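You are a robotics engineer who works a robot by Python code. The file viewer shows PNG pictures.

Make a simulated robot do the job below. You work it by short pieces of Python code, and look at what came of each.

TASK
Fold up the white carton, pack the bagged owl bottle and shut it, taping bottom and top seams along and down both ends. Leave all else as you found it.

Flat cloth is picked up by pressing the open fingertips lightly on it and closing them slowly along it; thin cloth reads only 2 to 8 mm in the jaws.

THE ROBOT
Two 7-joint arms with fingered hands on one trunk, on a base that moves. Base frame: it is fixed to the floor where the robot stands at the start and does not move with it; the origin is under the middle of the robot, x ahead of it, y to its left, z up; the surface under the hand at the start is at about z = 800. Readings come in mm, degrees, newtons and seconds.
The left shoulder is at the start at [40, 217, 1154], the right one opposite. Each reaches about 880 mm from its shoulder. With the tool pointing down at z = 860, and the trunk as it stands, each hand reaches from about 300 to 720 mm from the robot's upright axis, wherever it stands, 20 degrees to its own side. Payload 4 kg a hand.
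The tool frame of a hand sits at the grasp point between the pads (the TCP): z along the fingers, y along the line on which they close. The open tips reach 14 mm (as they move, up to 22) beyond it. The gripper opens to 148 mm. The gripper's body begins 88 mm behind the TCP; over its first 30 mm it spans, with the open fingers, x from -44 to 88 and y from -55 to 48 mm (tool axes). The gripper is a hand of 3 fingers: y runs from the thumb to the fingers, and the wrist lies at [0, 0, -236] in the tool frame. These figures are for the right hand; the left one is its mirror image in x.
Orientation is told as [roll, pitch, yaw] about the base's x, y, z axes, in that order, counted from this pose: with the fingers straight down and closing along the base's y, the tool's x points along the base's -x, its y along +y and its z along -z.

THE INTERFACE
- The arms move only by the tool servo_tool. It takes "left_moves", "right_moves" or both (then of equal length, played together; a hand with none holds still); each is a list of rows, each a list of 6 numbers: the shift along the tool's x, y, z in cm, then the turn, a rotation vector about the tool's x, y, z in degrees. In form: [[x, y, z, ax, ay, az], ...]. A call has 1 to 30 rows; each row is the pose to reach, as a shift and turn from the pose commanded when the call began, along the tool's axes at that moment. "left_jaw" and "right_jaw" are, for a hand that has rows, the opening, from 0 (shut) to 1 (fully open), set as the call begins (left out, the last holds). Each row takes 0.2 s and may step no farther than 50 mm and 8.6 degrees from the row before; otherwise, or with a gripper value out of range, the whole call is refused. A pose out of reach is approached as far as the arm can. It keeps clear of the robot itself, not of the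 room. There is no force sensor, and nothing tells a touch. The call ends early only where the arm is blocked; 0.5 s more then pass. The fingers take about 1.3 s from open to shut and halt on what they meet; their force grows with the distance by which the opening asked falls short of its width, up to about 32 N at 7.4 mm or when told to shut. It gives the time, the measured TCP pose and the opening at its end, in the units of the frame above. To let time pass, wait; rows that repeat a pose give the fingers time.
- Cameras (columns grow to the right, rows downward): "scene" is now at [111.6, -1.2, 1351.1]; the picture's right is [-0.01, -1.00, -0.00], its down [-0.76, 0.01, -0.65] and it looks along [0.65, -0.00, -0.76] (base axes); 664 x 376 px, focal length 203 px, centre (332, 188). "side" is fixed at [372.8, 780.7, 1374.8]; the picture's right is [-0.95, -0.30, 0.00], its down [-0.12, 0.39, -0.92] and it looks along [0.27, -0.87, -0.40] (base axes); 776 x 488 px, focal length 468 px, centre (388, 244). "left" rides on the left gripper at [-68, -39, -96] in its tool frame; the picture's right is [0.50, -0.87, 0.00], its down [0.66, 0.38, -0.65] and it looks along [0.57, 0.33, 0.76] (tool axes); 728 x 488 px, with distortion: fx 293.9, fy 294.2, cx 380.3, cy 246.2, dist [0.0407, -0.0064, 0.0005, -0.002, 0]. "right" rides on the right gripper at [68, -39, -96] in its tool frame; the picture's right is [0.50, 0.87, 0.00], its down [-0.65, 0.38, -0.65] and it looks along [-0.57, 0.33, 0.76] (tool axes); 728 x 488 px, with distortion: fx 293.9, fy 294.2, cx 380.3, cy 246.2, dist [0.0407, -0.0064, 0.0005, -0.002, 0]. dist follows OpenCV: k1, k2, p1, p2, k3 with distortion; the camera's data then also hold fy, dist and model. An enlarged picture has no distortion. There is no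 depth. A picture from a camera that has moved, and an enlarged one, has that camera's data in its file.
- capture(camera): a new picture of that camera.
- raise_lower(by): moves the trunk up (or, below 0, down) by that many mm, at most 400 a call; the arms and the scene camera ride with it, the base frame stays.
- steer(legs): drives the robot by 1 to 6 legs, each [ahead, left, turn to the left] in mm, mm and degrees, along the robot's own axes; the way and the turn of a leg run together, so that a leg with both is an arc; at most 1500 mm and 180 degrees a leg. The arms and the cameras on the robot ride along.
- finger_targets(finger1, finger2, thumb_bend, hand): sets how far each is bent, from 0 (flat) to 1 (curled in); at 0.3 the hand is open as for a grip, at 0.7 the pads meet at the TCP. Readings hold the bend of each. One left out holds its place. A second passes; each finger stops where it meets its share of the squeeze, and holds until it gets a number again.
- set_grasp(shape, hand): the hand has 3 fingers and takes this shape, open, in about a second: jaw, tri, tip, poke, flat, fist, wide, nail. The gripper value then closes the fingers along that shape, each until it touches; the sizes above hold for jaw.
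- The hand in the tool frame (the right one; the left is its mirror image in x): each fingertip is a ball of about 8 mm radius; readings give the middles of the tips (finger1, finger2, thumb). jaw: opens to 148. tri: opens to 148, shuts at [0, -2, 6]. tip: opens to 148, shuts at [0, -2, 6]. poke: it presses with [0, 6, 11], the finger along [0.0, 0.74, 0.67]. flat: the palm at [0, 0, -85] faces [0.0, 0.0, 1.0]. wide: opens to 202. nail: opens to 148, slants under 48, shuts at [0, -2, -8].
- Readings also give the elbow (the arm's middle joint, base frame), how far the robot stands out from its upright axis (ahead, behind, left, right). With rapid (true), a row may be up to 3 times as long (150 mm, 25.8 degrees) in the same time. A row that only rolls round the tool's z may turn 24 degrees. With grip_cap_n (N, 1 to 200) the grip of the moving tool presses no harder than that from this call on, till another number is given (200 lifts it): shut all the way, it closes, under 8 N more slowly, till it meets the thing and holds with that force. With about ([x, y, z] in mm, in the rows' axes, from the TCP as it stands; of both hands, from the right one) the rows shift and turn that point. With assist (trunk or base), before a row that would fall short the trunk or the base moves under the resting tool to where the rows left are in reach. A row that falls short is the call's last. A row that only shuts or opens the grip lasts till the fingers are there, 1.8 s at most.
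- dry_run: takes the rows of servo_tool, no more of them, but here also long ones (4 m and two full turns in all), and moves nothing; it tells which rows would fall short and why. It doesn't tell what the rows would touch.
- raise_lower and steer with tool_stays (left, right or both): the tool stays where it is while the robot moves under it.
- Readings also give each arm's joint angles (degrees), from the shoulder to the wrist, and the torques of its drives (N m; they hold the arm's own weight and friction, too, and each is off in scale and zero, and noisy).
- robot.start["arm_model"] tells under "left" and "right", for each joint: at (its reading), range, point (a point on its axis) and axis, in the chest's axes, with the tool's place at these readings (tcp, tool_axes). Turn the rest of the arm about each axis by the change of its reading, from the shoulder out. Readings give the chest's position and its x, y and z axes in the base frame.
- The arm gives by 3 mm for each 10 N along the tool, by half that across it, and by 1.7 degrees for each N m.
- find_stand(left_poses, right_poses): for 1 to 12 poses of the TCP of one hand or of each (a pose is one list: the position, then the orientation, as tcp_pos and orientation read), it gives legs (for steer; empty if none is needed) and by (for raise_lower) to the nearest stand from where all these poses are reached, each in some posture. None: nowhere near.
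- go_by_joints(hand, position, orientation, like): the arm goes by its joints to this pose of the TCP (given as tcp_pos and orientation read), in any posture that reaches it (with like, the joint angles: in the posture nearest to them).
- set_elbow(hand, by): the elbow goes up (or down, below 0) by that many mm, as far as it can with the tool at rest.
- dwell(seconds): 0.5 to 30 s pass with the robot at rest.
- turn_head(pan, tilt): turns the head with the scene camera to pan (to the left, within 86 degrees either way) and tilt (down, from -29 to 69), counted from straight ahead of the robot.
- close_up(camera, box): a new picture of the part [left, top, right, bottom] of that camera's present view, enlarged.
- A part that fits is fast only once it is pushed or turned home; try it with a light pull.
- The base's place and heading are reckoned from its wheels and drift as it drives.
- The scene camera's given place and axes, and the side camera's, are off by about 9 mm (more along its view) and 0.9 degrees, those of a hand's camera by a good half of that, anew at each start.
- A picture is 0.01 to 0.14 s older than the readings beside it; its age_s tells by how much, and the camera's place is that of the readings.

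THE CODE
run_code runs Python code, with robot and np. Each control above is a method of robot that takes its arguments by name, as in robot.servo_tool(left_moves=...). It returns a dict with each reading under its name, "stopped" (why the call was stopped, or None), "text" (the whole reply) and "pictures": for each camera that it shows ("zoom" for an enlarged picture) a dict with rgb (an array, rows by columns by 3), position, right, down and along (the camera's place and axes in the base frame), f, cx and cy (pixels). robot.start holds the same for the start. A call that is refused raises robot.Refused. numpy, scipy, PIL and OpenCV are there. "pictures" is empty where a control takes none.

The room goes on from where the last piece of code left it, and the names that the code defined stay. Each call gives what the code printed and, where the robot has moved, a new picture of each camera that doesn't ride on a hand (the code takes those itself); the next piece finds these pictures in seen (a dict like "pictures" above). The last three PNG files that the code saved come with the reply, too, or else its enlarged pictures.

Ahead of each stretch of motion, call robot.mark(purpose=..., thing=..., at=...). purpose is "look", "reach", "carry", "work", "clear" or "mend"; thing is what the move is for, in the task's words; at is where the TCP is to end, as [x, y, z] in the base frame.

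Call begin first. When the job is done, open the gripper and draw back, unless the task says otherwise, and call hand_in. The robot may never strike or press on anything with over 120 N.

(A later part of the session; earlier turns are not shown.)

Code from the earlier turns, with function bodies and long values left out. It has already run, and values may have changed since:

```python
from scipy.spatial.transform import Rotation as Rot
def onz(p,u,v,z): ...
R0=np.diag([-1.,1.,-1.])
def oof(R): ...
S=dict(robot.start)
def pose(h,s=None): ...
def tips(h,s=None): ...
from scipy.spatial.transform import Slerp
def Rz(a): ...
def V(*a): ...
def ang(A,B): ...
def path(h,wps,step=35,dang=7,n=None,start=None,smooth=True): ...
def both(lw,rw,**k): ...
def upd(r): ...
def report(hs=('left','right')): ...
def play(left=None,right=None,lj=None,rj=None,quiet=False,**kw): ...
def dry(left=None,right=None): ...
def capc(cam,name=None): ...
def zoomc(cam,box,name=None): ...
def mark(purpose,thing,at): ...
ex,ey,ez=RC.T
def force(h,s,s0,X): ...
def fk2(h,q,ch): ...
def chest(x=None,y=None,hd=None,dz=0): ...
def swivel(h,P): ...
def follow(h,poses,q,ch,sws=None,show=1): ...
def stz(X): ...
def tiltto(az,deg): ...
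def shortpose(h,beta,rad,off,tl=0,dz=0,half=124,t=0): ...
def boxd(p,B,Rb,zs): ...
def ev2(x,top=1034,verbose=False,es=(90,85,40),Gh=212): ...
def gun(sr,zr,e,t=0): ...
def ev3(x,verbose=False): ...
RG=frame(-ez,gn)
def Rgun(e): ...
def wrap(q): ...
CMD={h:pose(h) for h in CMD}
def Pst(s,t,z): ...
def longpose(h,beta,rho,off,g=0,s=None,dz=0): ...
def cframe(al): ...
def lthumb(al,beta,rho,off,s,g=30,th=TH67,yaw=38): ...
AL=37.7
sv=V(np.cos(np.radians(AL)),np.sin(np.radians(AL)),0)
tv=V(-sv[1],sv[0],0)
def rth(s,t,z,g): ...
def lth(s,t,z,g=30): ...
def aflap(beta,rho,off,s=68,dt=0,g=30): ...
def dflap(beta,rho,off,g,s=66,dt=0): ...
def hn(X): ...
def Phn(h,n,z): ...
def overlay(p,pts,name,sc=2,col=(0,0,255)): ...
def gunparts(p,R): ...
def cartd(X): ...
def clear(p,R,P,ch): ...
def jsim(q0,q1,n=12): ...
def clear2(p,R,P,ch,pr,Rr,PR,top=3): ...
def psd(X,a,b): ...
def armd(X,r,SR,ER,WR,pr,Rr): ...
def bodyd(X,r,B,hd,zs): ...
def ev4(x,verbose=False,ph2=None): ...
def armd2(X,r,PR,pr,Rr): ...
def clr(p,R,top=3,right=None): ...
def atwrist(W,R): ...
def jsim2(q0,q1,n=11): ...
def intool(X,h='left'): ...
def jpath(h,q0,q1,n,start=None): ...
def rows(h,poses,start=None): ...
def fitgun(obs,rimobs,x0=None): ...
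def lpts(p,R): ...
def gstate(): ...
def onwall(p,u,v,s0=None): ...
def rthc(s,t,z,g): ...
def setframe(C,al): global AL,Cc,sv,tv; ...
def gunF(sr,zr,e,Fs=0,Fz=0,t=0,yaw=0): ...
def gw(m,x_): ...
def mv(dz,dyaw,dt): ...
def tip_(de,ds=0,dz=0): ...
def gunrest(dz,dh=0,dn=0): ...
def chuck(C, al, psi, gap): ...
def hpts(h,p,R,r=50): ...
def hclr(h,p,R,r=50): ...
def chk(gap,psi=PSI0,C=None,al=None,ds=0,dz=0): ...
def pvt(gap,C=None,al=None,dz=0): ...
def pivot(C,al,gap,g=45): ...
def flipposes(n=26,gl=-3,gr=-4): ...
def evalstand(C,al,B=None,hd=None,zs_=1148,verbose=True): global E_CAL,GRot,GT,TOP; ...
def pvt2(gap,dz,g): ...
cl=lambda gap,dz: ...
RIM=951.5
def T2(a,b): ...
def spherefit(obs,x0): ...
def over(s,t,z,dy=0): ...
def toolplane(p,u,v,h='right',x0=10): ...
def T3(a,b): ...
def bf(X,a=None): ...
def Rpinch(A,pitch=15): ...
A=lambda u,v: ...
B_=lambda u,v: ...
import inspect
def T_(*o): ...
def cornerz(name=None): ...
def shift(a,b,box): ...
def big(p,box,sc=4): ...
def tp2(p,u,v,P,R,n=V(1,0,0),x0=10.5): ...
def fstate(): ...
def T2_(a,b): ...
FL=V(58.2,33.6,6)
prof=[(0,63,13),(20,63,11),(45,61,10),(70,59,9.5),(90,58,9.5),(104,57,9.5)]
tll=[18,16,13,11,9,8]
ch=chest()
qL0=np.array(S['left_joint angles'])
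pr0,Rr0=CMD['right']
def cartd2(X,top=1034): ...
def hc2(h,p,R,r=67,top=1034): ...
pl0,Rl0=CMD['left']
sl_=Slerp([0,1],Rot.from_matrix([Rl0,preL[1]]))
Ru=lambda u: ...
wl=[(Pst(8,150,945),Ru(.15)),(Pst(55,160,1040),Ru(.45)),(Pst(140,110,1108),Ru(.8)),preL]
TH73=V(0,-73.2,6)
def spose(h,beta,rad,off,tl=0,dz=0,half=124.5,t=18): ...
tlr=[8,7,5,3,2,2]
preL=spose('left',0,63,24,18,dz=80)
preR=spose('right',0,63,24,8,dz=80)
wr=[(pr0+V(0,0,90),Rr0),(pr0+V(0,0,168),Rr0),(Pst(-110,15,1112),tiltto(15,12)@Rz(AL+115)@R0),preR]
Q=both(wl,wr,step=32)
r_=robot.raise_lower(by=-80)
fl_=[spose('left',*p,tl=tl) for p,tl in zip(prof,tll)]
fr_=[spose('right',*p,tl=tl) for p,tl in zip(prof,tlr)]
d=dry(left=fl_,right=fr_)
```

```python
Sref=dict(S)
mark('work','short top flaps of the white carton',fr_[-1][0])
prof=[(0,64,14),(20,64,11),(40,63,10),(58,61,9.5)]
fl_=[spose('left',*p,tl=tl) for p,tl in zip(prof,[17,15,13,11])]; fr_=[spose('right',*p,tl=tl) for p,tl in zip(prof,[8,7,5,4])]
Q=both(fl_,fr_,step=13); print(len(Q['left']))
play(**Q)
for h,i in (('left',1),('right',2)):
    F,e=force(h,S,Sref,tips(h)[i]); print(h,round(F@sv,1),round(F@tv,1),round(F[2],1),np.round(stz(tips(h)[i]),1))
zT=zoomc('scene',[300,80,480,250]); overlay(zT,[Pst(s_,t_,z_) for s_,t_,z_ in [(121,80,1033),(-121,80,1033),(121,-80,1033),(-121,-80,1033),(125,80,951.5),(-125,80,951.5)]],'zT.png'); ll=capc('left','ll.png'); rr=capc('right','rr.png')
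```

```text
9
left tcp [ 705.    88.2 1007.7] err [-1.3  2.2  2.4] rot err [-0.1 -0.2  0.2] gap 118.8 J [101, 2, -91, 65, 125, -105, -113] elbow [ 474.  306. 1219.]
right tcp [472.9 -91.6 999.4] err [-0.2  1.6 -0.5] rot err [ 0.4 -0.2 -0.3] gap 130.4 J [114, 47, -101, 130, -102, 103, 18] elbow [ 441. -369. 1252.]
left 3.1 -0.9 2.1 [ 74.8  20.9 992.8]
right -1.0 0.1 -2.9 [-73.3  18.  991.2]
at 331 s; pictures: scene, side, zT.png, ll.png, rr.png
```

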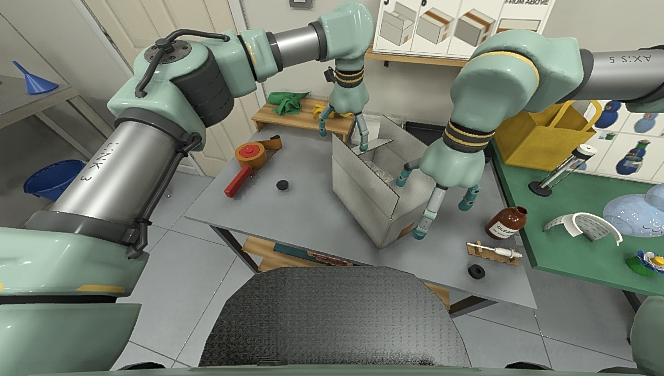

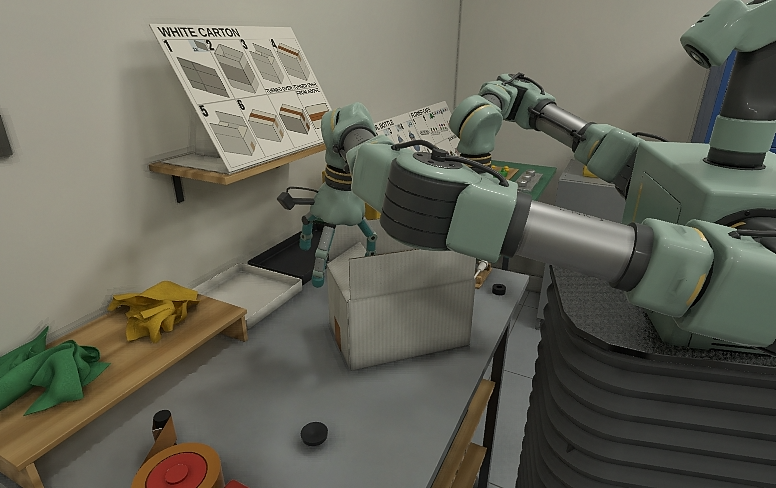

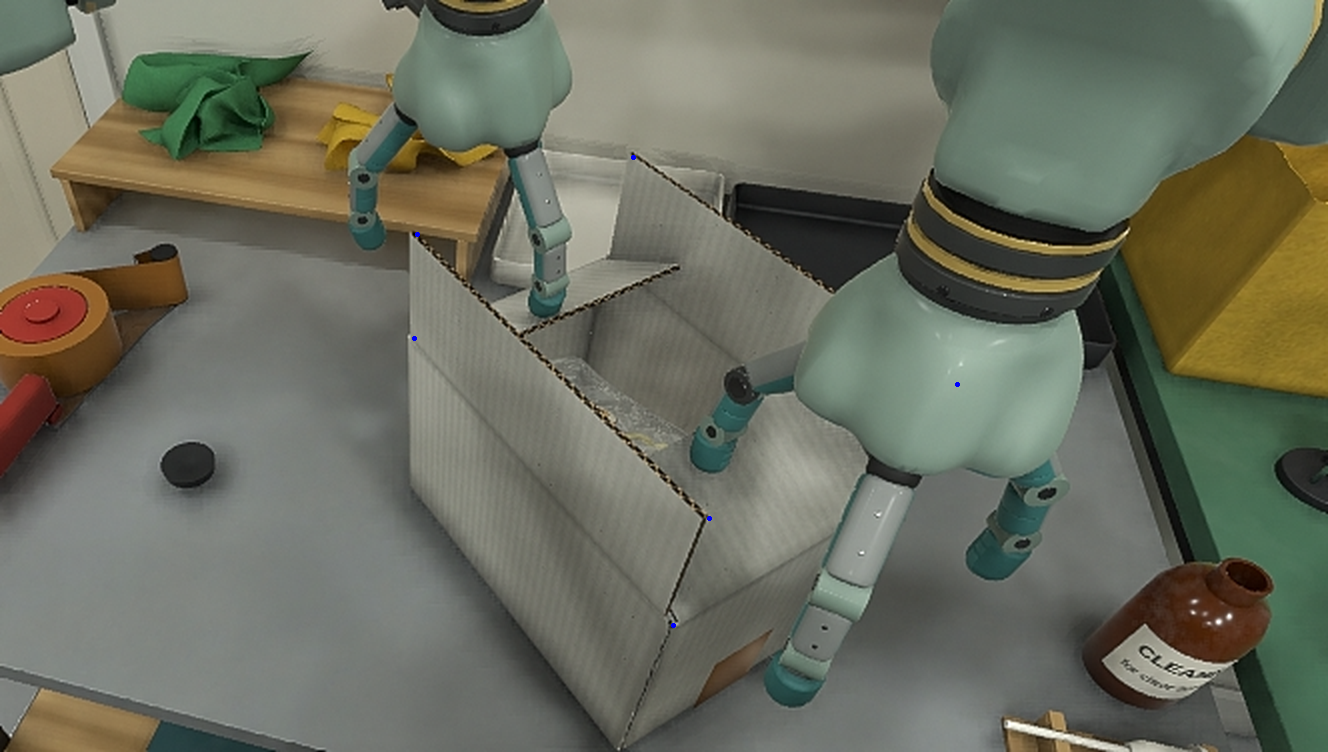

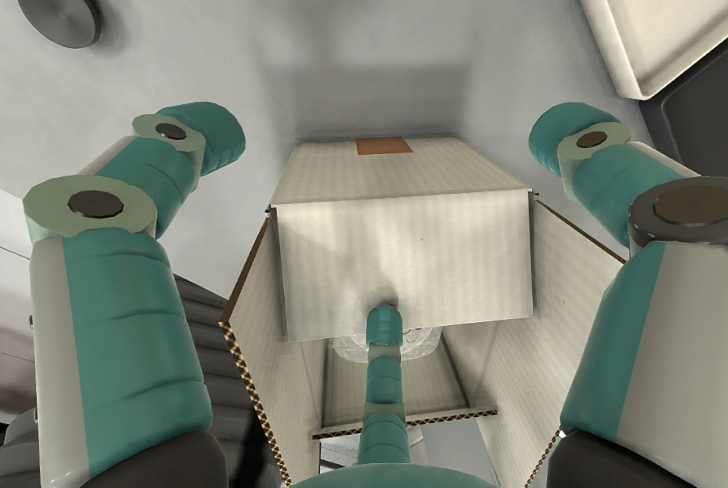

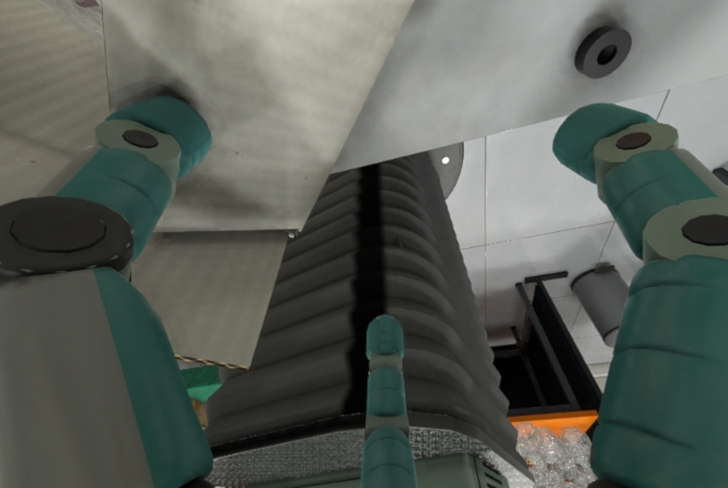

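```python
fl_=[spose('left',*p,tl=tl) for p,tl in zip([(75,60,9.5),(92,59,9.5),(104,58,9.5),(114,57,9.5)],[10,9,8,8])]
fr_=[spose('right',*p,tl=tl) for p,tl in zip([(73,60,9.5),(88,59,9.5),(99,58,9.5),(108,58,9.5)],[3,2,2,2])]
Q=both(fl_,fr_,step=13); print(len(Q['left']))
d=dry(**Q)
if 'every row is in reach' in d['text']:
    play(**Q)
    for h,i in (('left',1),('right',2)):
        F,e=force(h,S,Sref,tips(h)[i]); print(h,round(F@sv,1),round(F@tv,1),round(F[2],1),np.round(stz(tips(h)[i]),1),S[h+'_fingertips'][i])
    zT=zoomc('scene',[300,80,480,250],'zT.png'); ll=capc('left','ll.png'); rr=capc('right','rr.png')
```

```text
7
every row is in reach
left fingertips at the last pose, as now bent (base frame): [[691.0, 147.0, 940.0], [644.0, 38.0, 936.0], [760.0, 55.0, 951.0]]
right fingertips at the last pose, as now bent (base frame): [[491.0, -158.0, 941.0], [415.0, -57.0, 944.0], [543.0, -40.0, 940.0]]
left tcp [696.5  79.7 950.4] err [-3.1 -0.6  2.5] rot err [-0.   0.  -0.1] gap 118.9 J [95, 1, -92, 64, 122, -103, -114] elbow [ 482.  299. 1179.]
right tcp [482.8 -84.6 948.9] err [0.9 1.7 0.3] rot err [ 0.4 -0.6 -0.3] gap 130.0 J [107, 46, -103, 132, -110, 98, 24] elbow [ 456. -359. 1226.]
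left 0.4 -0.6 2.0 [ 63.4  19.7 938.3] [60.0, 34.8, 5.0]
right 2.7 0.0 -4.9 [-64.9  18.5 941.8] [-0.1, -72.8, 6.0]
at 333 s; pictures: scene, side, zT.png, ll.png, rr.png
```

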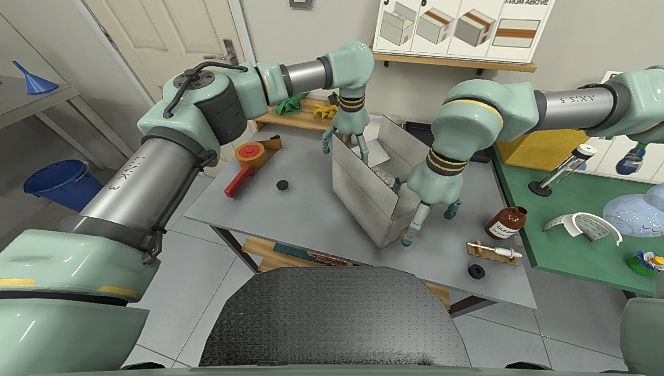

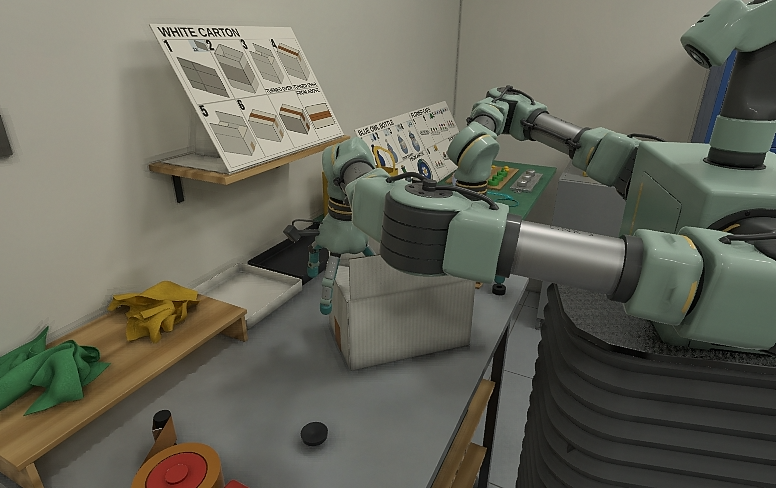

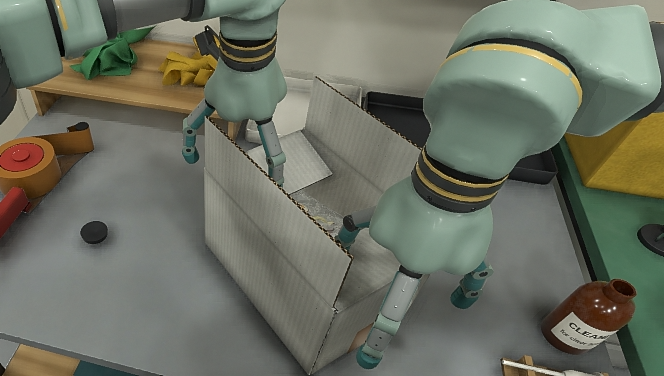

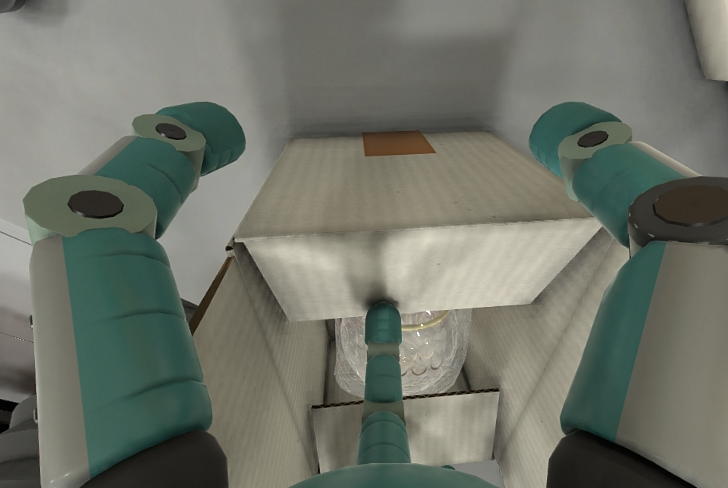

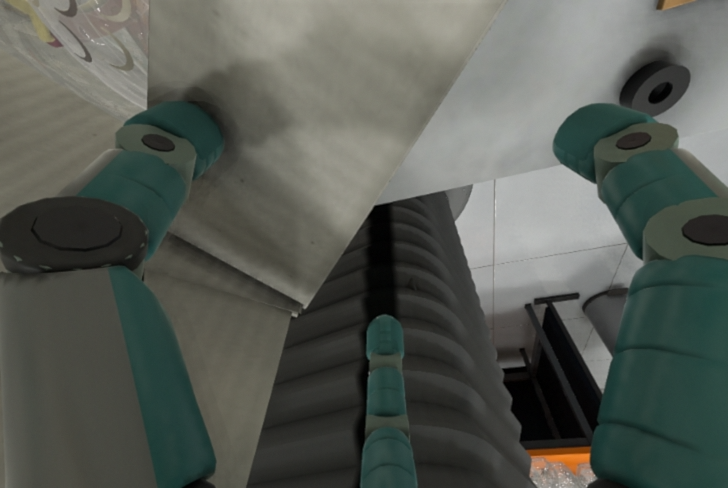

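```python
ch=chest(); qL=np.array(S['left_joint angles']); qR=np.array(S['right_joint angles'])
SL_=-22
af=[aflap(b,r,o,s=SL_) for b,r,o in [(0,66,24),(4,66,9),(30,66,8),(60,64,9),(86,60,10)]]
wl=[spose('left',70,60,14,9),spose('left',45,68,22,10),spose('left',45,68,22,10,dz=75),(Pst(90,130,1080),tiltto(AL+110,20)@Rz(AL+15)@R0),aflap(0,66,34,s=SL_+15),af[0]]
L=path('left',wl)
o=follow('left',L+af,qL,ch,show=2)
print([hc2('left',p,R) for p,R in L])
qa=o[-1][0]
print('nonflipped'); follow('left',af,[92,27,-83,126,-122,82,7],ch)
print('gun'); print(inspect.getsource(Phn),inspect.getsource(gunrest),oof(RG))
for q0_ in ([92,37,-126,82,-108,61,-75],[92,37,-100,82,110,-70,150],[92,37,-126,82,108,-61,-200]):
    follow('left',[(Phn(227,35,935),RG),(Phn(227,28,830),RG),(Phn(250,45,985),RG)],q0_,ch)
```

```text
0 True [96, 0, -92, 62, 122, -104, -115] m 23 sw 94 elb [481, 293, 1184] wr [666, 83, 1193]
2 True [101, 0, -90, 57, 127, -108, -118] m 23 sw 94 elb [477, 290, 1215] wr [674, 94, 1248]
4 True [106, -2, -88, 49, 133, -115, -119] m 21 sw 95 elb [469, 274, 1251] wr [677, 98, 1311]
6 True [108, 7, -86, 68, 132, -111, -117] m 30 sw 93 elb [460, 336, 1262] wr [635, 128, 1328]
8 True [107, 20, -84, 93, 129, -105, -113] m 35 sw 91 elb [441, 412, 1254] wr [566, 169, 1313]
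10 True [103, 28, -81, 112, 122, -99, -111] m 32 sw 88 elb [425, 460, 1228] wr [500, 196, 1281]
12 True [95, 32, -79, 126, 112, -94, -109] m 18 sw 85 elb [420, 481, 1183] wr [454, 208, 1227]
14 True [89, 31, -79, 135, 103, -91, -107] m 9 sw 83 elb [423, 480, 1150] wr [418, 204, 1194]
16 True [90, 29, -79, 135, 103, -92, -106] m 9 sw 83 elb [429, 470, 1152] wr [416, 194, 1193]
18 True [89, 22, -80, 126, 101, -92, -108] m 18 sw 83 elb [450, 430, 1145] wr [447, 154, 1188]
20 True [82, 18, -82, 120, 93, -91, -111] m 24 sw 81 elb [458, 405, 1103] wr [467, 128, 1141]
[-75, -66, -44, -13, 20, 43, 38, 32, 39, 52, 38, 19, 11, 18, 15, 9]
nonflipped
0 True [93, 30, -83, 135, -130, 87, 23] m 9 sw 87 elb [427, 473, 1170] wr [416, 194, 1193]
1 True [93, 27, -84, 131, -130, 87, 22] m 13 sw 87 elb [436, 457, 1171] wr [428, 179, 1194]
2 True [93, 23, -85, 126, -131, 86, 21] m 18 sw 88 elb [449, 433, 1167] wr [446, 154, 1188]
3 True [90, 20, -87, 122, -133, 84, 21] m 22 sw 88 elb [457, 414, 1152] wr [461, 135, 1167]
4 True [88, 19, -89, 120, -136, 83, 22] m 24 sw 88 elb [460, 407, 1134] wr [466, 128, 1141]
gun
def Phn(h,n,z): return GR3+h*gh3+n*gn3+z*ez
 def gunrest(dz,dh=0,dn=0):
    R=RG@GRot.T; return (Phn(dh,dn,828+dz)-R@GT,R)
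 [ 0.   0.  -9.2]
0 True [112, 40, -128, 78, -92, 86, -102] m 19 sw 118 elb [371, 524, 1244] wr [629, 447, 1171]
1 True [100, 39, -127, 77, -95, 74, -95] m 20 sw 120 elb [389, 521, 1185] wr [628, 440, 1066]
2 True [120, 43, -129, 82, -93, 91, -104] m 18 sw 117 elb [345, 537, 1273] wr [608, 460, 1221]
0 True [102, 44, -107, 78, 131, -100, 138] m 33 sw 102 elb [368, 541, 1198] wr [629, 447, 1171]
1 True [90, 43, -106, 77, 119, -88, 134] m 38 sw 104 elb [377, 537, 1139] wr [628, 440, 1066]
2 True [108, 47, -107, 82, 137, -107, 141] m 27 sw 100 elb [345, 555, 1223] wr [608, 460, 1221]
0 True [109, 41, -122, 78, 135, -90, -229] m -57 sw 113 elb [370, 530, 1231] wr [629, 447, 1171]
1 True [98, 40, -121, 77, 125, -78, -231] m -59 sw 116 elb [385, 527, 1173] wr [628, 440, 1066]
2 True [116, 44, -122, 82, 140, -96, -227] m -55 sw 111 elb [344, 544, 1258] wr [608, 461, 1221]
at 333 s; pictures: none, as the robot has not moved
```

```python
def hold(s,t,z,g=5):
    R=tiltto(AL-90,g)@Rz(AL)@R0; return (Pst(s,t,z)-R@V(0,41,6),R)
wr=[spose('right',72,60,13,2),spose('right',42,68,22,4),spose('right',42,68,22,4,dz=42),(Pst(-75,-22,1072),tiltto(AL-60,4)@Rz(AL+42)@R0),hold(-2,-26,1052)]
wl=[spose('left',74,60,13,9),spose('left',45,68,22,10),spose('left',45,68,22,10,dz=50),(Pst(95,135,1075),tiltto(AL+110,20)@Rz(AL+15)@R0),aflap(0,66,40,s=SL_+15),aflap(0,66,22,s=SL_)]
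Q=both(wl,wr,step=32); print(len(Q['left']))
print([hc2('left',p,R) for p,R in Q['left']]); print([hc2('right',p,R,82) for p,R in Q['right']])
print([np.round(stz(p)).astype(int).tolist() for p,R in Q['right']])
follow('right',Q['right'],qR,ch,show=3)
d=dry(**Q)
```

```text
19
[-75, -68, -55, -35, -9, 17, 17, 16, 17, 31, 47, 45, 34, 25, 21, 25, 26, 13, 7]
[-75, -67, -44, -15, 12, 13, 14, 15, 15, 15, 15, 15, 19, 21, 18, 15, 11, 8, 7]
[[-140, 18, 960], [-144, 18, 986], [-162, 18, 1011], [-168, 18, 1041], [-168, 18, 1067], [-163, 16, 1069], [-153, 12, 1070], [-138, 6, 1071], [-121, -1, 1071], [-103, -8, 1072], [-87, -16, 1072], [-73, -23, 1072], [-61, -30, 1071], [-49, -37, 1069], [-36, -44, 1066], [-25, -52, 1063], [-13, -60, 1059], [-5, -65, 1056], [-2, -67, 1054]]
0 True [108, 46, -103, 131, -108, 99, 22] m 13 sw 100 elb [457, -362, 1228] wr [490, -87, 1195]
3 True [119, 49, -99, 130, -97, 108, 14] m 14 sw 96 elb [427, -379, 1271] wr [476, -104, 1276]
6 True [122, 47, -98, 124, -96, 111, 23] m 20 sw 96 elb [426, -372, 1286] wr [492, -101, 1305]
9 True [120, 43, -100, 113, -99, 112, 37] m 31 sw 98 elb [443, -351, 1286] wr [542, -90, 1307]
12 True [118, 40, -101, 103, -100, 112, 50] m 41 sw 99 elb [458, -331, 1282] wr [589, -85, 1306]
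15 True [115, 37, -102, 93, -102, 112, 64] m 45 sw 99 elb [471, -315, 1273] wr [630, -86, 1297]
18 True [113, 35, -102, 87, -103, 111, 74] m 45 sw 100 elb [480, -304, 1265] wr [655, -87, 1289]
every row is in reach
left fingertips at the last pose, as now bent (base frame): [[518.0, 155.0, 967.0], [423.0, 85.0, 966.0], [524.0, 50.0, 1017.0]]
right fingertips at the last pose, as now bent (base frame): [[571.0, -80.0, 1050.0], [672.0, -5.0, 1051.0], [686.0, -129.0, 1041.0]]
at 333 s; pictures: scene, side
```

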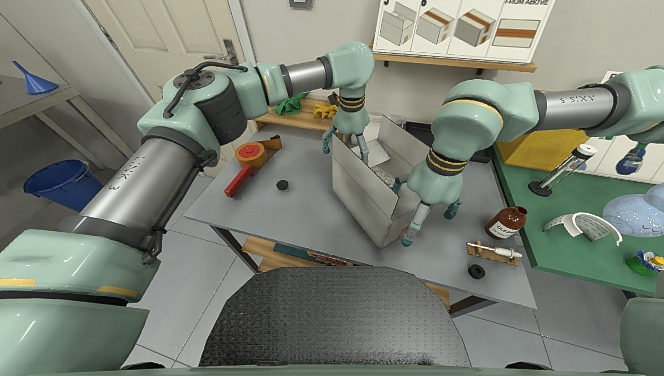

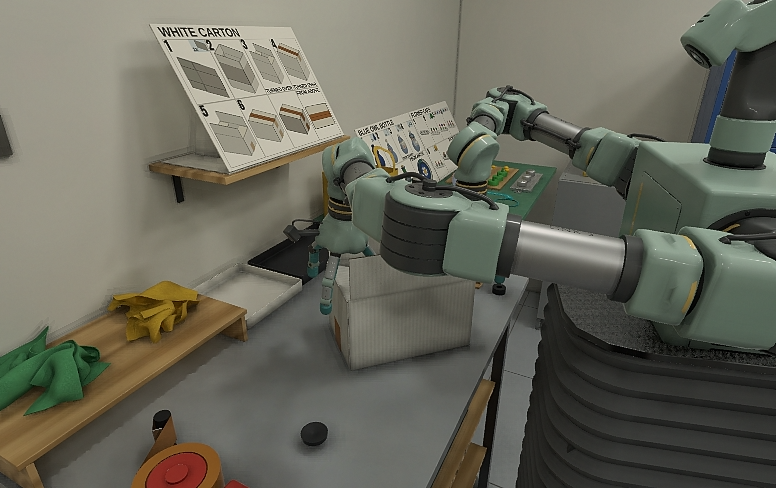

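```python
mark('reach','long top flaps of the white carton',wr[-1][0])
play(left=Q['left'][:5],right=Q['right'][:5],quiet=True)
play(left=Q['left'][5:],right=Q['right'][5:],rj=1.0)
print([np.round(stz(x),1) for x in tips('left')],[np.round(stz(x),1) for x in tips('right')])
zT=zoomc('scene',[310,90,490,230],'zT.png'); ll=capc('left','ll.png'); rr=capc('right','rr.png')
```

```text
left tcp [486.9  97.8 986.4] err [-1.8 -1.1 -2.7] rot err [-0.1 -0.2  0.1] gap 117.8 J [91, 29, -81, 136, 101, -90, -104] elbow [ 431.  467. 1161.]
right tcp [ 644.3  -71.2 1053.5] err [ 1.5 -0.1 -0.9] rot err [ 0.1 -0.1 -0.3] gap 147.9 J [113, 36, -102, 88, -103, 111, 75] elbow [ 476. -307. 1269.]
[array([ 34.6, 187.1, 964.4]), array([-81.8, 187. , 964.6]), array([ -24.4,  101. , 1014.5])] [array([ -71.9,  -26.1, 1050.5]), array([  70.5,  -27.5, 1051.6]), array([  -1.2, -149.7, 1040.3])]
at 338 s; pictures: scene, side, zT.png, ll.png, rr.png
```

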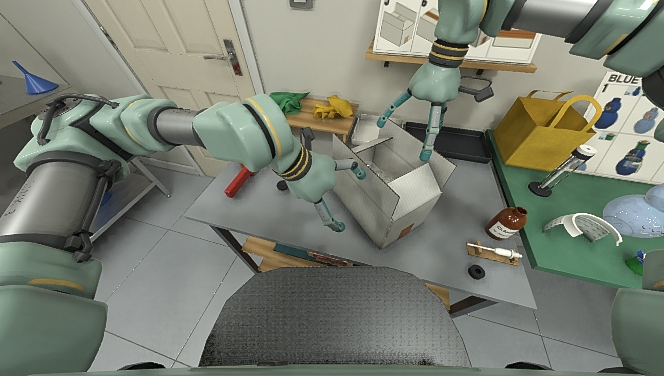

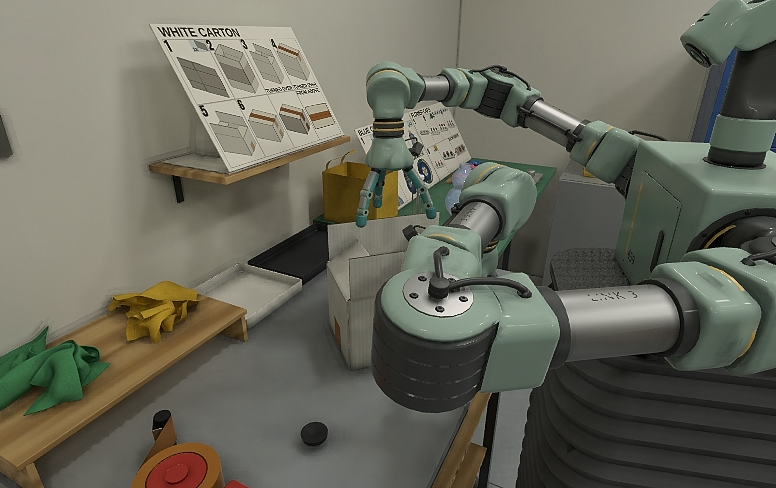

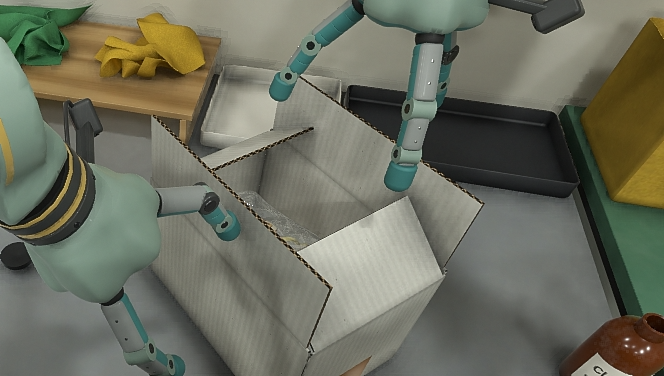

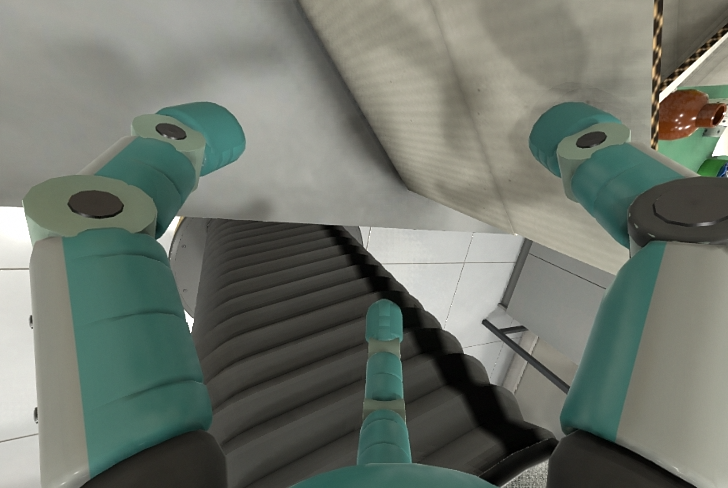

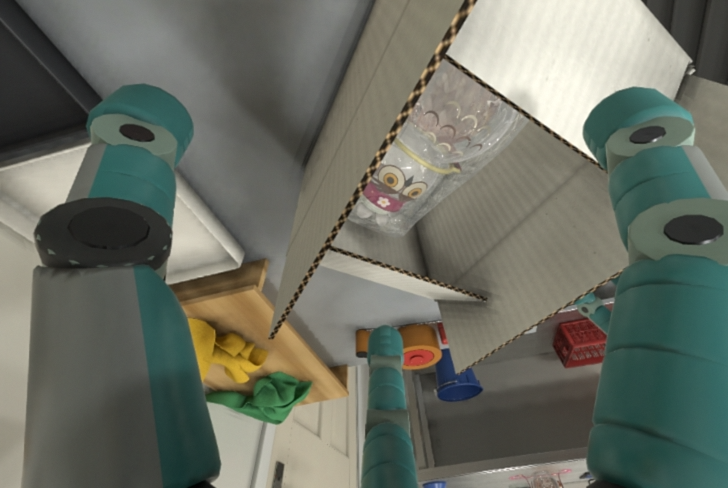

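```python
def edgefit(p,uvs,sg):
    for u,v in uvs:
        best=min(((np.hypot(abs(stz(onz(p,u,v,z_))[0]-sg*123.5),z_-949.5)-79)**2,z_) for z_ in np.arange(955,1026,.5))
        X=stz(onz(p,u,v,best[1])); print(np.round(X,1),'beta',round(np.degrees(np.arctan2(abs(X[0]-sg*123.5),X[2]-949.5))))
edgefit(rr,[(455,63),(590,158)],-1); edgefit(rr,[(340,250),(487,299)],1)
edgefit(zT,[(408,196),(300,250)],-1); edgefit(zT,[(313,129),(218,170)],1)
print('D top',[np.round(stz(onz(rr,u,v,1033)),1) for u,v in [(468,5),(272,338)]],'A top',[np.round(stz(onz(rr,u,v,1033)),1) for u,v in [(460,372),(620,273)]])
print('scene',[np.round(stz(onz(zT,u,v,1033)),1) for u,v in [(153,116),(331,289),(484,204),(302,77)]])
```

```text
[-60.4 -63.3 997. ] beta 53
[-61.6  30.7 998.5] beta 52
[ 60.9 -61.  997.5] beta 53
[ 60.   74.1 997. ] beta 53
[-51.7 -96.4 982.5] beta 65
[-59.6  47.3 996. ] beta 54
[ 61.  -73.5 997.5] beta 52
[ 59.9  46.7 996. ] beta 54
D top [array([ -74.3,  -82.5, 1033. ]), array([ 122.7,  -80.8, 1033. ])] A top [array([ 118.8,   81.6, 1033. ]), array([ -25.5,   81.6, 1033. ])]
scene [array([ 122. ,   82.4, 1033. ]), array([-120.4,   81.1, 1033. ]), array([-118.8,  -84. , 1033. ]), array([ 101.1,  -83.8, 1033. ])]
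at 338 s; pictures: none, as the robot has not moved
```

```python
Sref=dict(S)
hp=hold(-0.8,-26,957)
mark('work','short top flaps of the white carton',hp[0])
play(right=path('right',[hold(-0.8,-26,1012),hp],step=15))
print([np.round(stz(x),1) for x in tips('right')],force('right',S,Sref,pose('right')[0]))
rr=capc('right','rr.png')
p_,R_=pose('right')
for r_ in (30,26,22,18): print(r_,round(.3+(82-r_)/185,3),np.round(stz(p_+R_@V(0,-r_,6)),1))
zT=zoomc('scene',[310,90,490,230],'zT.png')
print('scene',[np.round(stz(onz(zT,u,v,1033)),1) for u,v in [(153,116),(331,289),(484,204),(302,77)]])
```

```text
right tcp [644.  -68.9 962. ] err [0.2 1.5 2.6] rot err [ 0.4  0.  -0.3] gap 148.0 J [103, 38, -101, 93, -107, 101, 82] elbow [ 490. -313. 1211.]
[array([-70.9, -23.4, 959.9]), array([ 70.7, -25. , 960.5]), array([  -0. , -147.6,  948.3])] (array([-0.9,  1. ,  5.2]), [-0.04, 1.11, 0.25, 0.84, -0.02, -0.12, -0.01])
30 0.581 [  0.1 -95.7 953.3]
26 0.603 [  0.2 -91.7 953.6]
22 0.624 [  0.2 -87.7 954. ]
18 0.646 [  0.2 -83.7 954.4]
scene [array([ 122.1,   82.7, 1033. ]), array([-120.6,   81.4, 1033. ]), array([-119. ,  -83.9, 1033. ]), array([ 101.3,  -83.8, 1033. ])]
at 341 s; pictures: scene, side, rr.png, zT.png
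```

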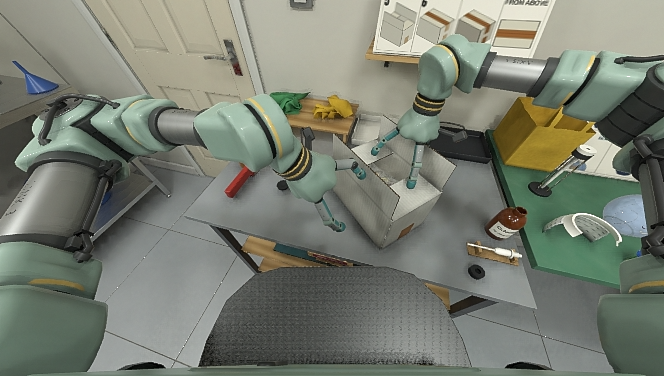

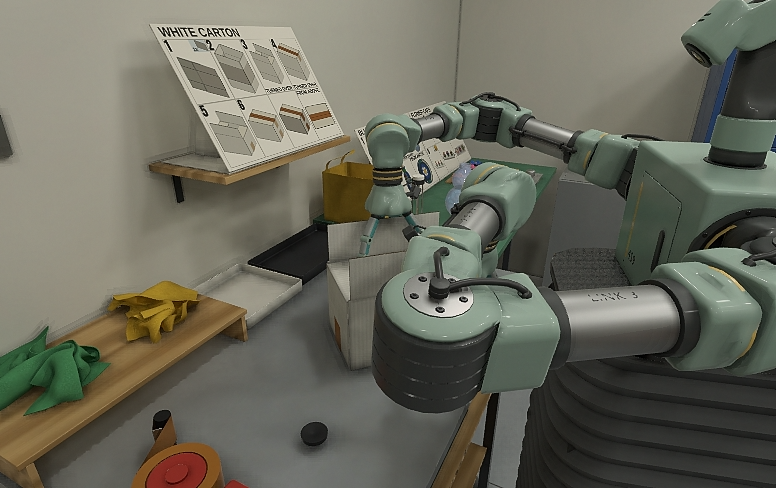

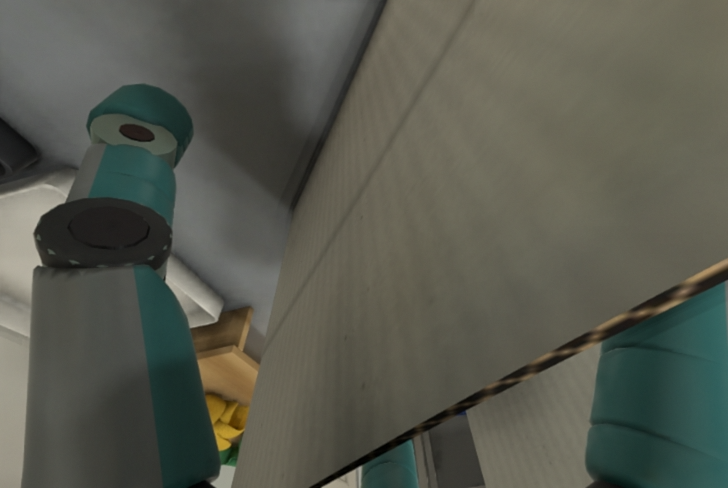

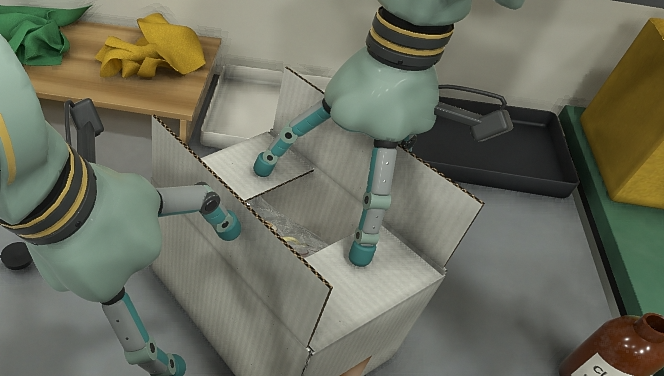

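```python
r_=robot.finger_targets(thumb_bend=.612,hand='right'); upd(r_)
print([np.round(stz(x),1) for x in tips('right')],S['right_bend'])
S0=dict(S)
lw=[aflap(b,r,o,s=SL_+1,dt=1.5) for b,r,o in [(2,67,10),(15,67,8),(30,67,8),(45,66,8)]]
L=path('left',lw,step=11); print(len(L))
mark('work','near long top flap of the white carton',aflap(86,60,10,s=SL_)[0])
play(left=L,right=path('right',[hold(-0.8,-26,954)],n=2))
print([np.round(stz(x),1) for x in tips('left')],[np.round(stz(x),1) for x in tips('right')])
print(force('left',S,S0,tips('left')[2]),force('right',S,S0,tips('right')[2]))
zT=zoomc('scene',[310,90,490,230],'zT.png'); ll=capc('left','ll.png')
```

```text
[array([-69.6, -24.5, 959.9]), array([ 71.4, -25.1, 959.5]), array([ -0. , -99.4, 947.7])] [0.3, 0.3, 0.38]
8
left tcp [523.7  52.9 975.2] err [-3.   2.4 -0.2] rot err [-0.5 -0.7 -0. ] gap 118.2 J [89, 21, -82, 126, 98, -90, -107] elbow [ 449.  425. 1147.]
right tcp [645.4 -73.1 955.7] err [ 1.6 -2.7 -0.7] rot err [ 0.4 -0.1 -0.4] gap 85.2 J [102, 38, -102, 93, -107, 100, 82] elbow [ 492. -317. 1210.]
[array([ 36.9, 128.8, 953.2]), array([-79.5, 128.9, 953. ]), array([ -22. ,   43.7, 1004.2])] [array([-72.8, -28. , 952.3]), array([ 71.3, -29.9, 953.9]), array([ -1.3, -98.5, 945.8])]
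(array([-4. ,  4.1,  1.1]), [0.16, 0.19, -0.08, -0.13, 0.04, 0.11, 0.07]) (array([ 5.5, -6.8, -2.4]), [-0.15, 0.11, 0.17, 0.03, -0.01, 0.02, -0.04])
at 344 s; pictures: scene, side, zT.png, ll.png
```

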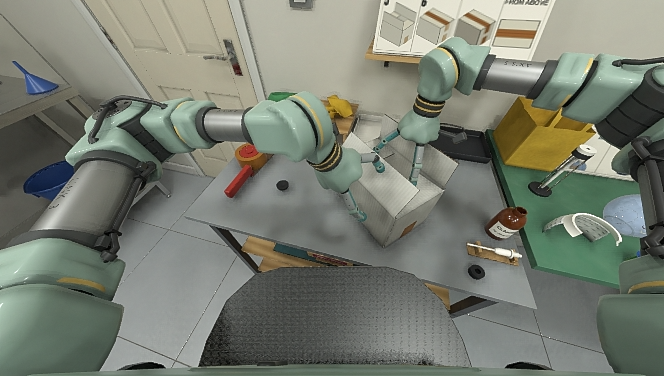

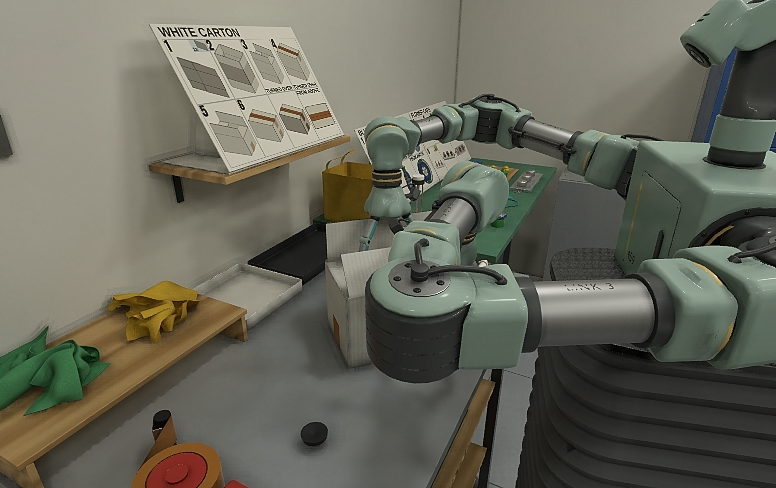

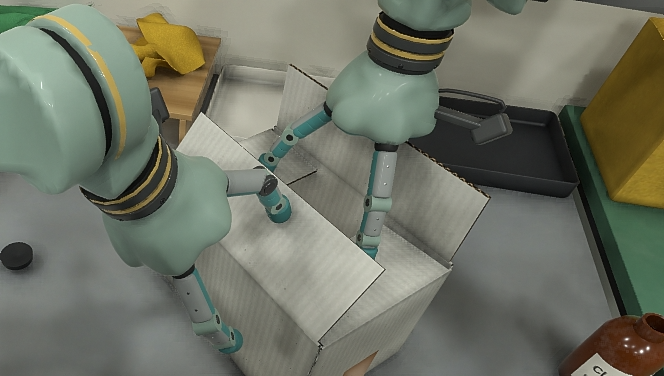

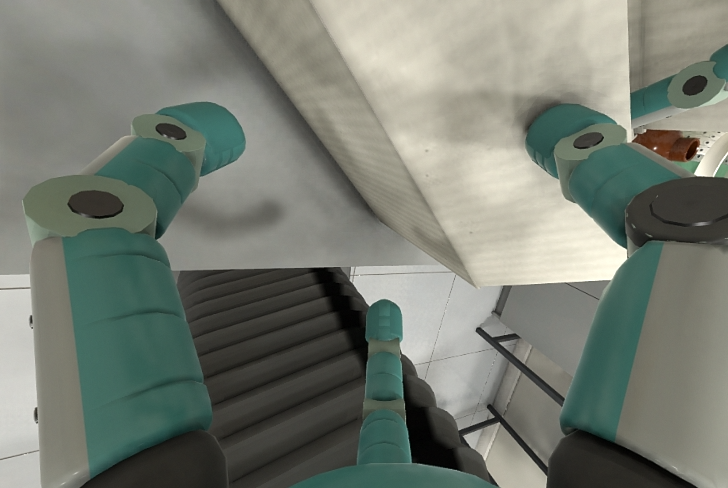

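```python
print('hinges',[np.round(stz(onz(zT,u,v,951.5)),1) for u,v in [(321,345),(451,264)]],'Dtop',[np.round(stz(onz(zT,u,v,1033)),1) for u,v in [(490,197),(290,66)]])
for z_ in (1005,1012,1019): print('A edge',[np.round(stz(onz(zT,u,v,z_)),1) for u,v in [(384,269),(201,113)]])
print('ll hinge',[np.round(stz(onz(ll,u,v,951.5)),1) for u,v in [(318,20),(476,285)]],'ll bottom',[np.round(stz(onz(ll,u,v,803)),1) for u,v in [(222,5),(380,220)]])
rr=capc('right','rr.png'); zS=zoomc('side',[300,200,420,380],'zS.png')
print(S['right_fingertips'],S['right_bend'])
```

```text
hinges [array([-123.6,   67.3,  951.5]), array([-119.3,  -95.1,  951.5])] Dtop [array([-116.3,  -95.4, 1033. ]), array([ 123.6,  -87.6, 1033. ])]
A edge [array([-114.7,   10.1, 1005. ]), array([ 135. ,   15.6, 1005. ])]
A edge [array([-117.7,   16.3, 1012. ]), array([ 126.8,   21.7, 1012. ])]
A edge [array([-120.7,   22.6, 1019. ]), array([ 118.5,   27.8, 1019. ])]
ll hinge [array([ 46.3,  73.1, 951.5]), array([-118.2,   68.5,  951.5])] ll bottom [array([ 87.2,  71. , 803. ]), array([-118.9,   68.1,  803. ])]
[[71.9, 41.6, 6.9], [-72.2, 40.8, 6.0], [0.0, -28.8, 7.3]] [0.29, 0.29, 0.59]
at 344 s; pictures: rr.png, zS.png
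```

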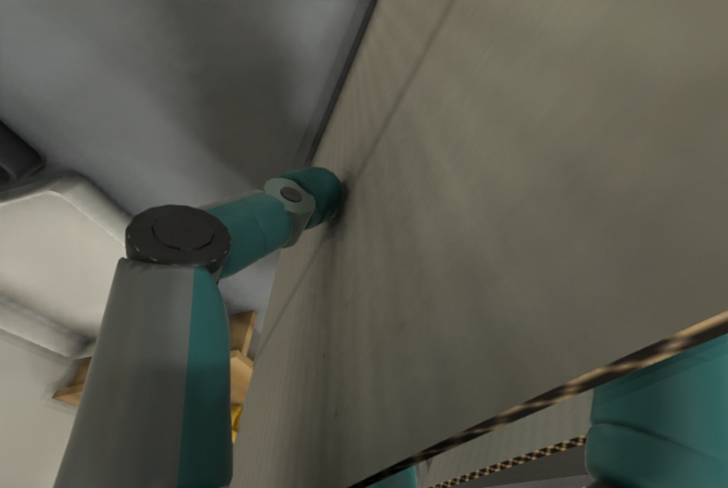

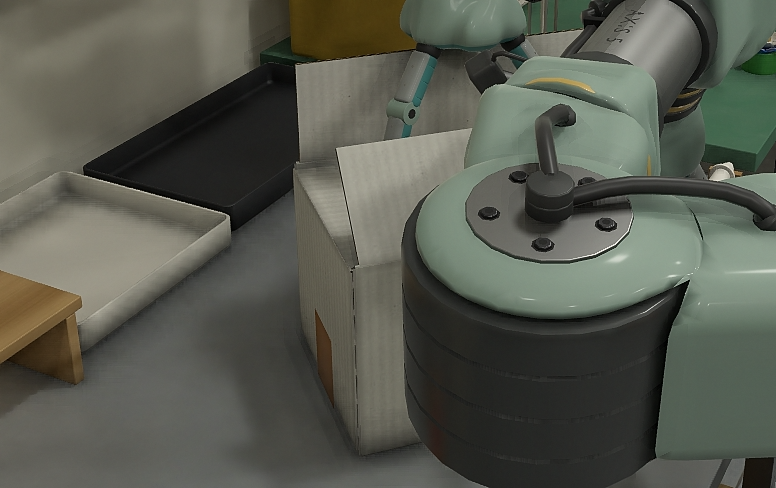

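```python
lw=[aflap(b,r,o,s=SL_+1,dt=dt) for b,r,o,dt in [(52,64,8.5,-6),(66,62,9,-6),(80,60,9.5,-5),(91,59,10,-4)]]
L=path('left',lw,step=11); print(len(L))
d=dry(left=L)
if 'every row is in reach' in d['text']:
    play(left=L)
    print([np.round(stz(x),1) for x in tips('left')],[np.round(stz(x),1) for x in tips('right')])
    print(force('left',S,S0,tips('left')[2]),force('right',S,S0,tips('right')[2]))
    zT=zoomc('scene',[310,90,490,230],'zT.png'); ll=capc('left','ll.png'); zS=zoomc('side',[300,200,420,380],'zS.png')
```

```text
7
every row is in reach
left fingertips at the last pose, as now bent (base frame): [[571.0, 87.0, 910.0], [478.0, 17.0, 910.0], [576.0, -16.0, 959.0]]
left tcp [539.4  30.4 935.4] err [-1.6 -1.2  3.3] rot err [-0.6 -0.3  0.1] gap 118.9 J [83, 18, -84, 121, 91, -88, -110] elbow [ 460.  402. 1108.]
[array([ 35.6, 101.5, 913. ]), array([-80.8, 101.4, 913.6]), array([-23.1,  14.8, 964.4])] [array([-72.7, -25.7, 954. ]), array([ 74.1, -27.7, 954.5]), array([  0.3, -82.5, 951.9])]
(array([ 1.4, -1.5,  1.7]), [0.02, 0.33, -0.2, 0.05, -0.04, 0.06, -0.02]) (array([ 3.5, -3.7, -3.2]), [-0.03, -0.34, 0.06, 0.03, -0.05, 0.05, -0.04])
at 346 s; pictures: scene, side, zT.png, ll.png, zS.png
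```

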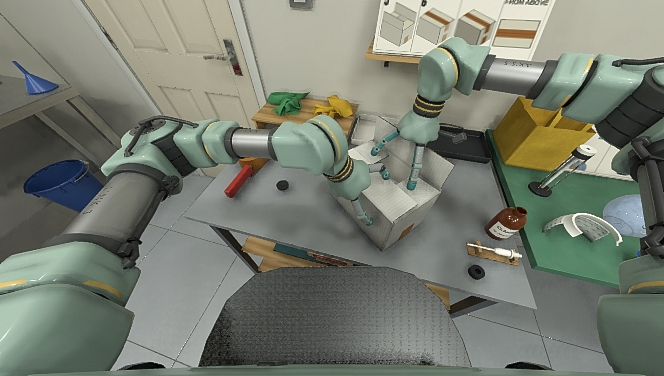

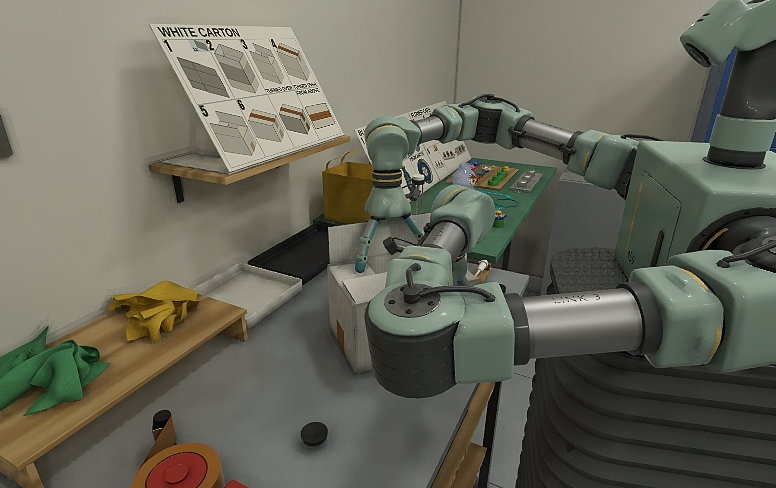

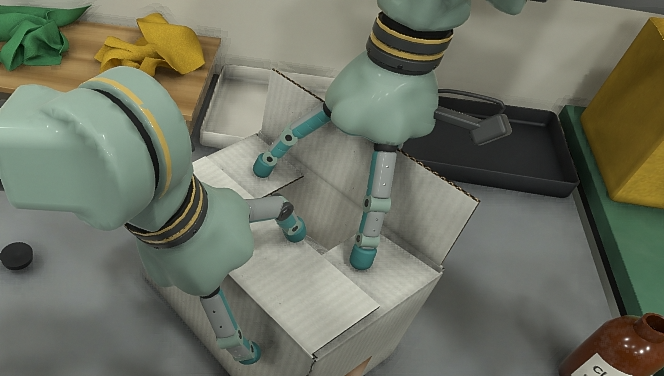

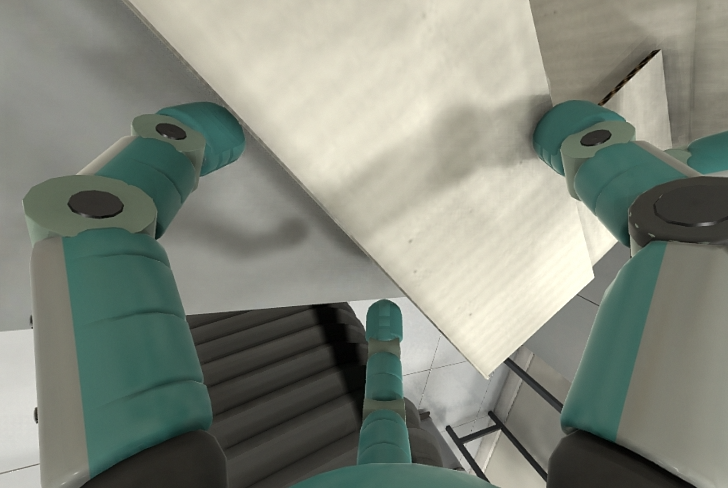

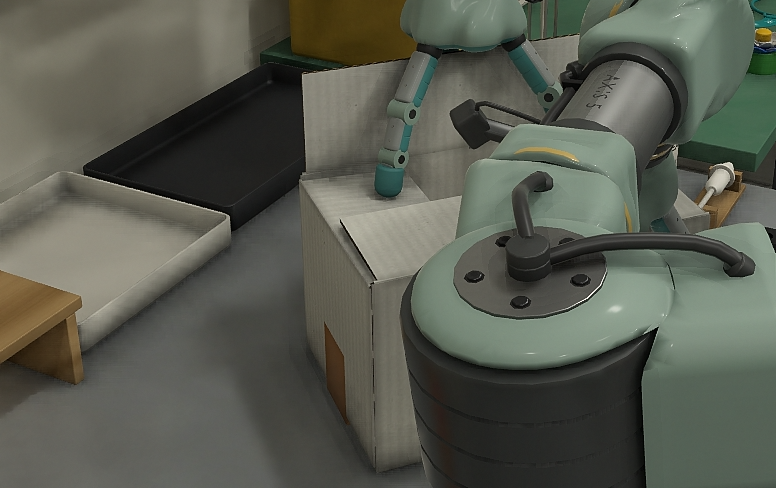

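```python
print(S['right_fingertips'],S['right_bend'])
print('hinges',[np.round(stz(onz(zT,u,v,951.5)),1) for u,v in [(313,356),(442,268),(261,134)]],'Dtop',[np.round(stz(onz(zT,u,v,1033)),1) for u,v in [(480,201),(273,69)]])
print('A edge',[np.round(stz(onz(zT,u,v,956)),1) for u,v in [(380,307),(193,163)]])
print('ll hinge',[np.round(stz(onz(ll,u,v,952.5)),1) for u,v in [(128,5),(488,378)]],'ll edge',[np.round(stz(onz(ll,u,v,956)),1) for u,v in [(530,5),(550,95),(593,276)]])
print('side',[np.round(stz(onz(zS,u,v,z_)),1) for u,v,z_ in [(378,280,952.5),(340,218,957),(303,72,1033),(301,175,951.5),(377,471,802)]])
zL=zoomc('left',[470,40,700,220],'zL.png'); zT2=zoomc('scene',[365,125,435,200],'zT2.png')
```

```text
[[73.1, 43.2, 4.7], [-73.8, 41.9, 4.6], [-0.2, -13.2, 1.8]] [0.28, 0.28, 0.64]
hinges [array([-128.1,   80.1,  951.5]), array([-118.3,  -84. ,  951.5]), array([127.4, -67.3, 951.5])] Dtop [array([-115.3,  -84.4, 1033. ]), array([ 128.2,  -68.5, 1033. ])]
A edge [array([-122.4,    1. ,  956. ]), array([120.2,  32.4, 956. ])]
ll hinge [array([ 62.9,  93.7, 952.5]), array([-130.9,   80. ,  952.5])] ll edge [array([ 17.2,   5.9, 956. ]), array([-11.4,   4.2, 956. ]), array([-124.2,   -2.5,  956. ])]
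side [array([115.4,  93.8, 952.5]), array([120.1,  13.8, 957. ]), array([ 123.2,  -72.3, 1033. ]), array([128.9, -70.6, 951.5]), array([119.9,  94.7, 802. ])]
at 346 s; pictures: zL.png, zT2.png
```

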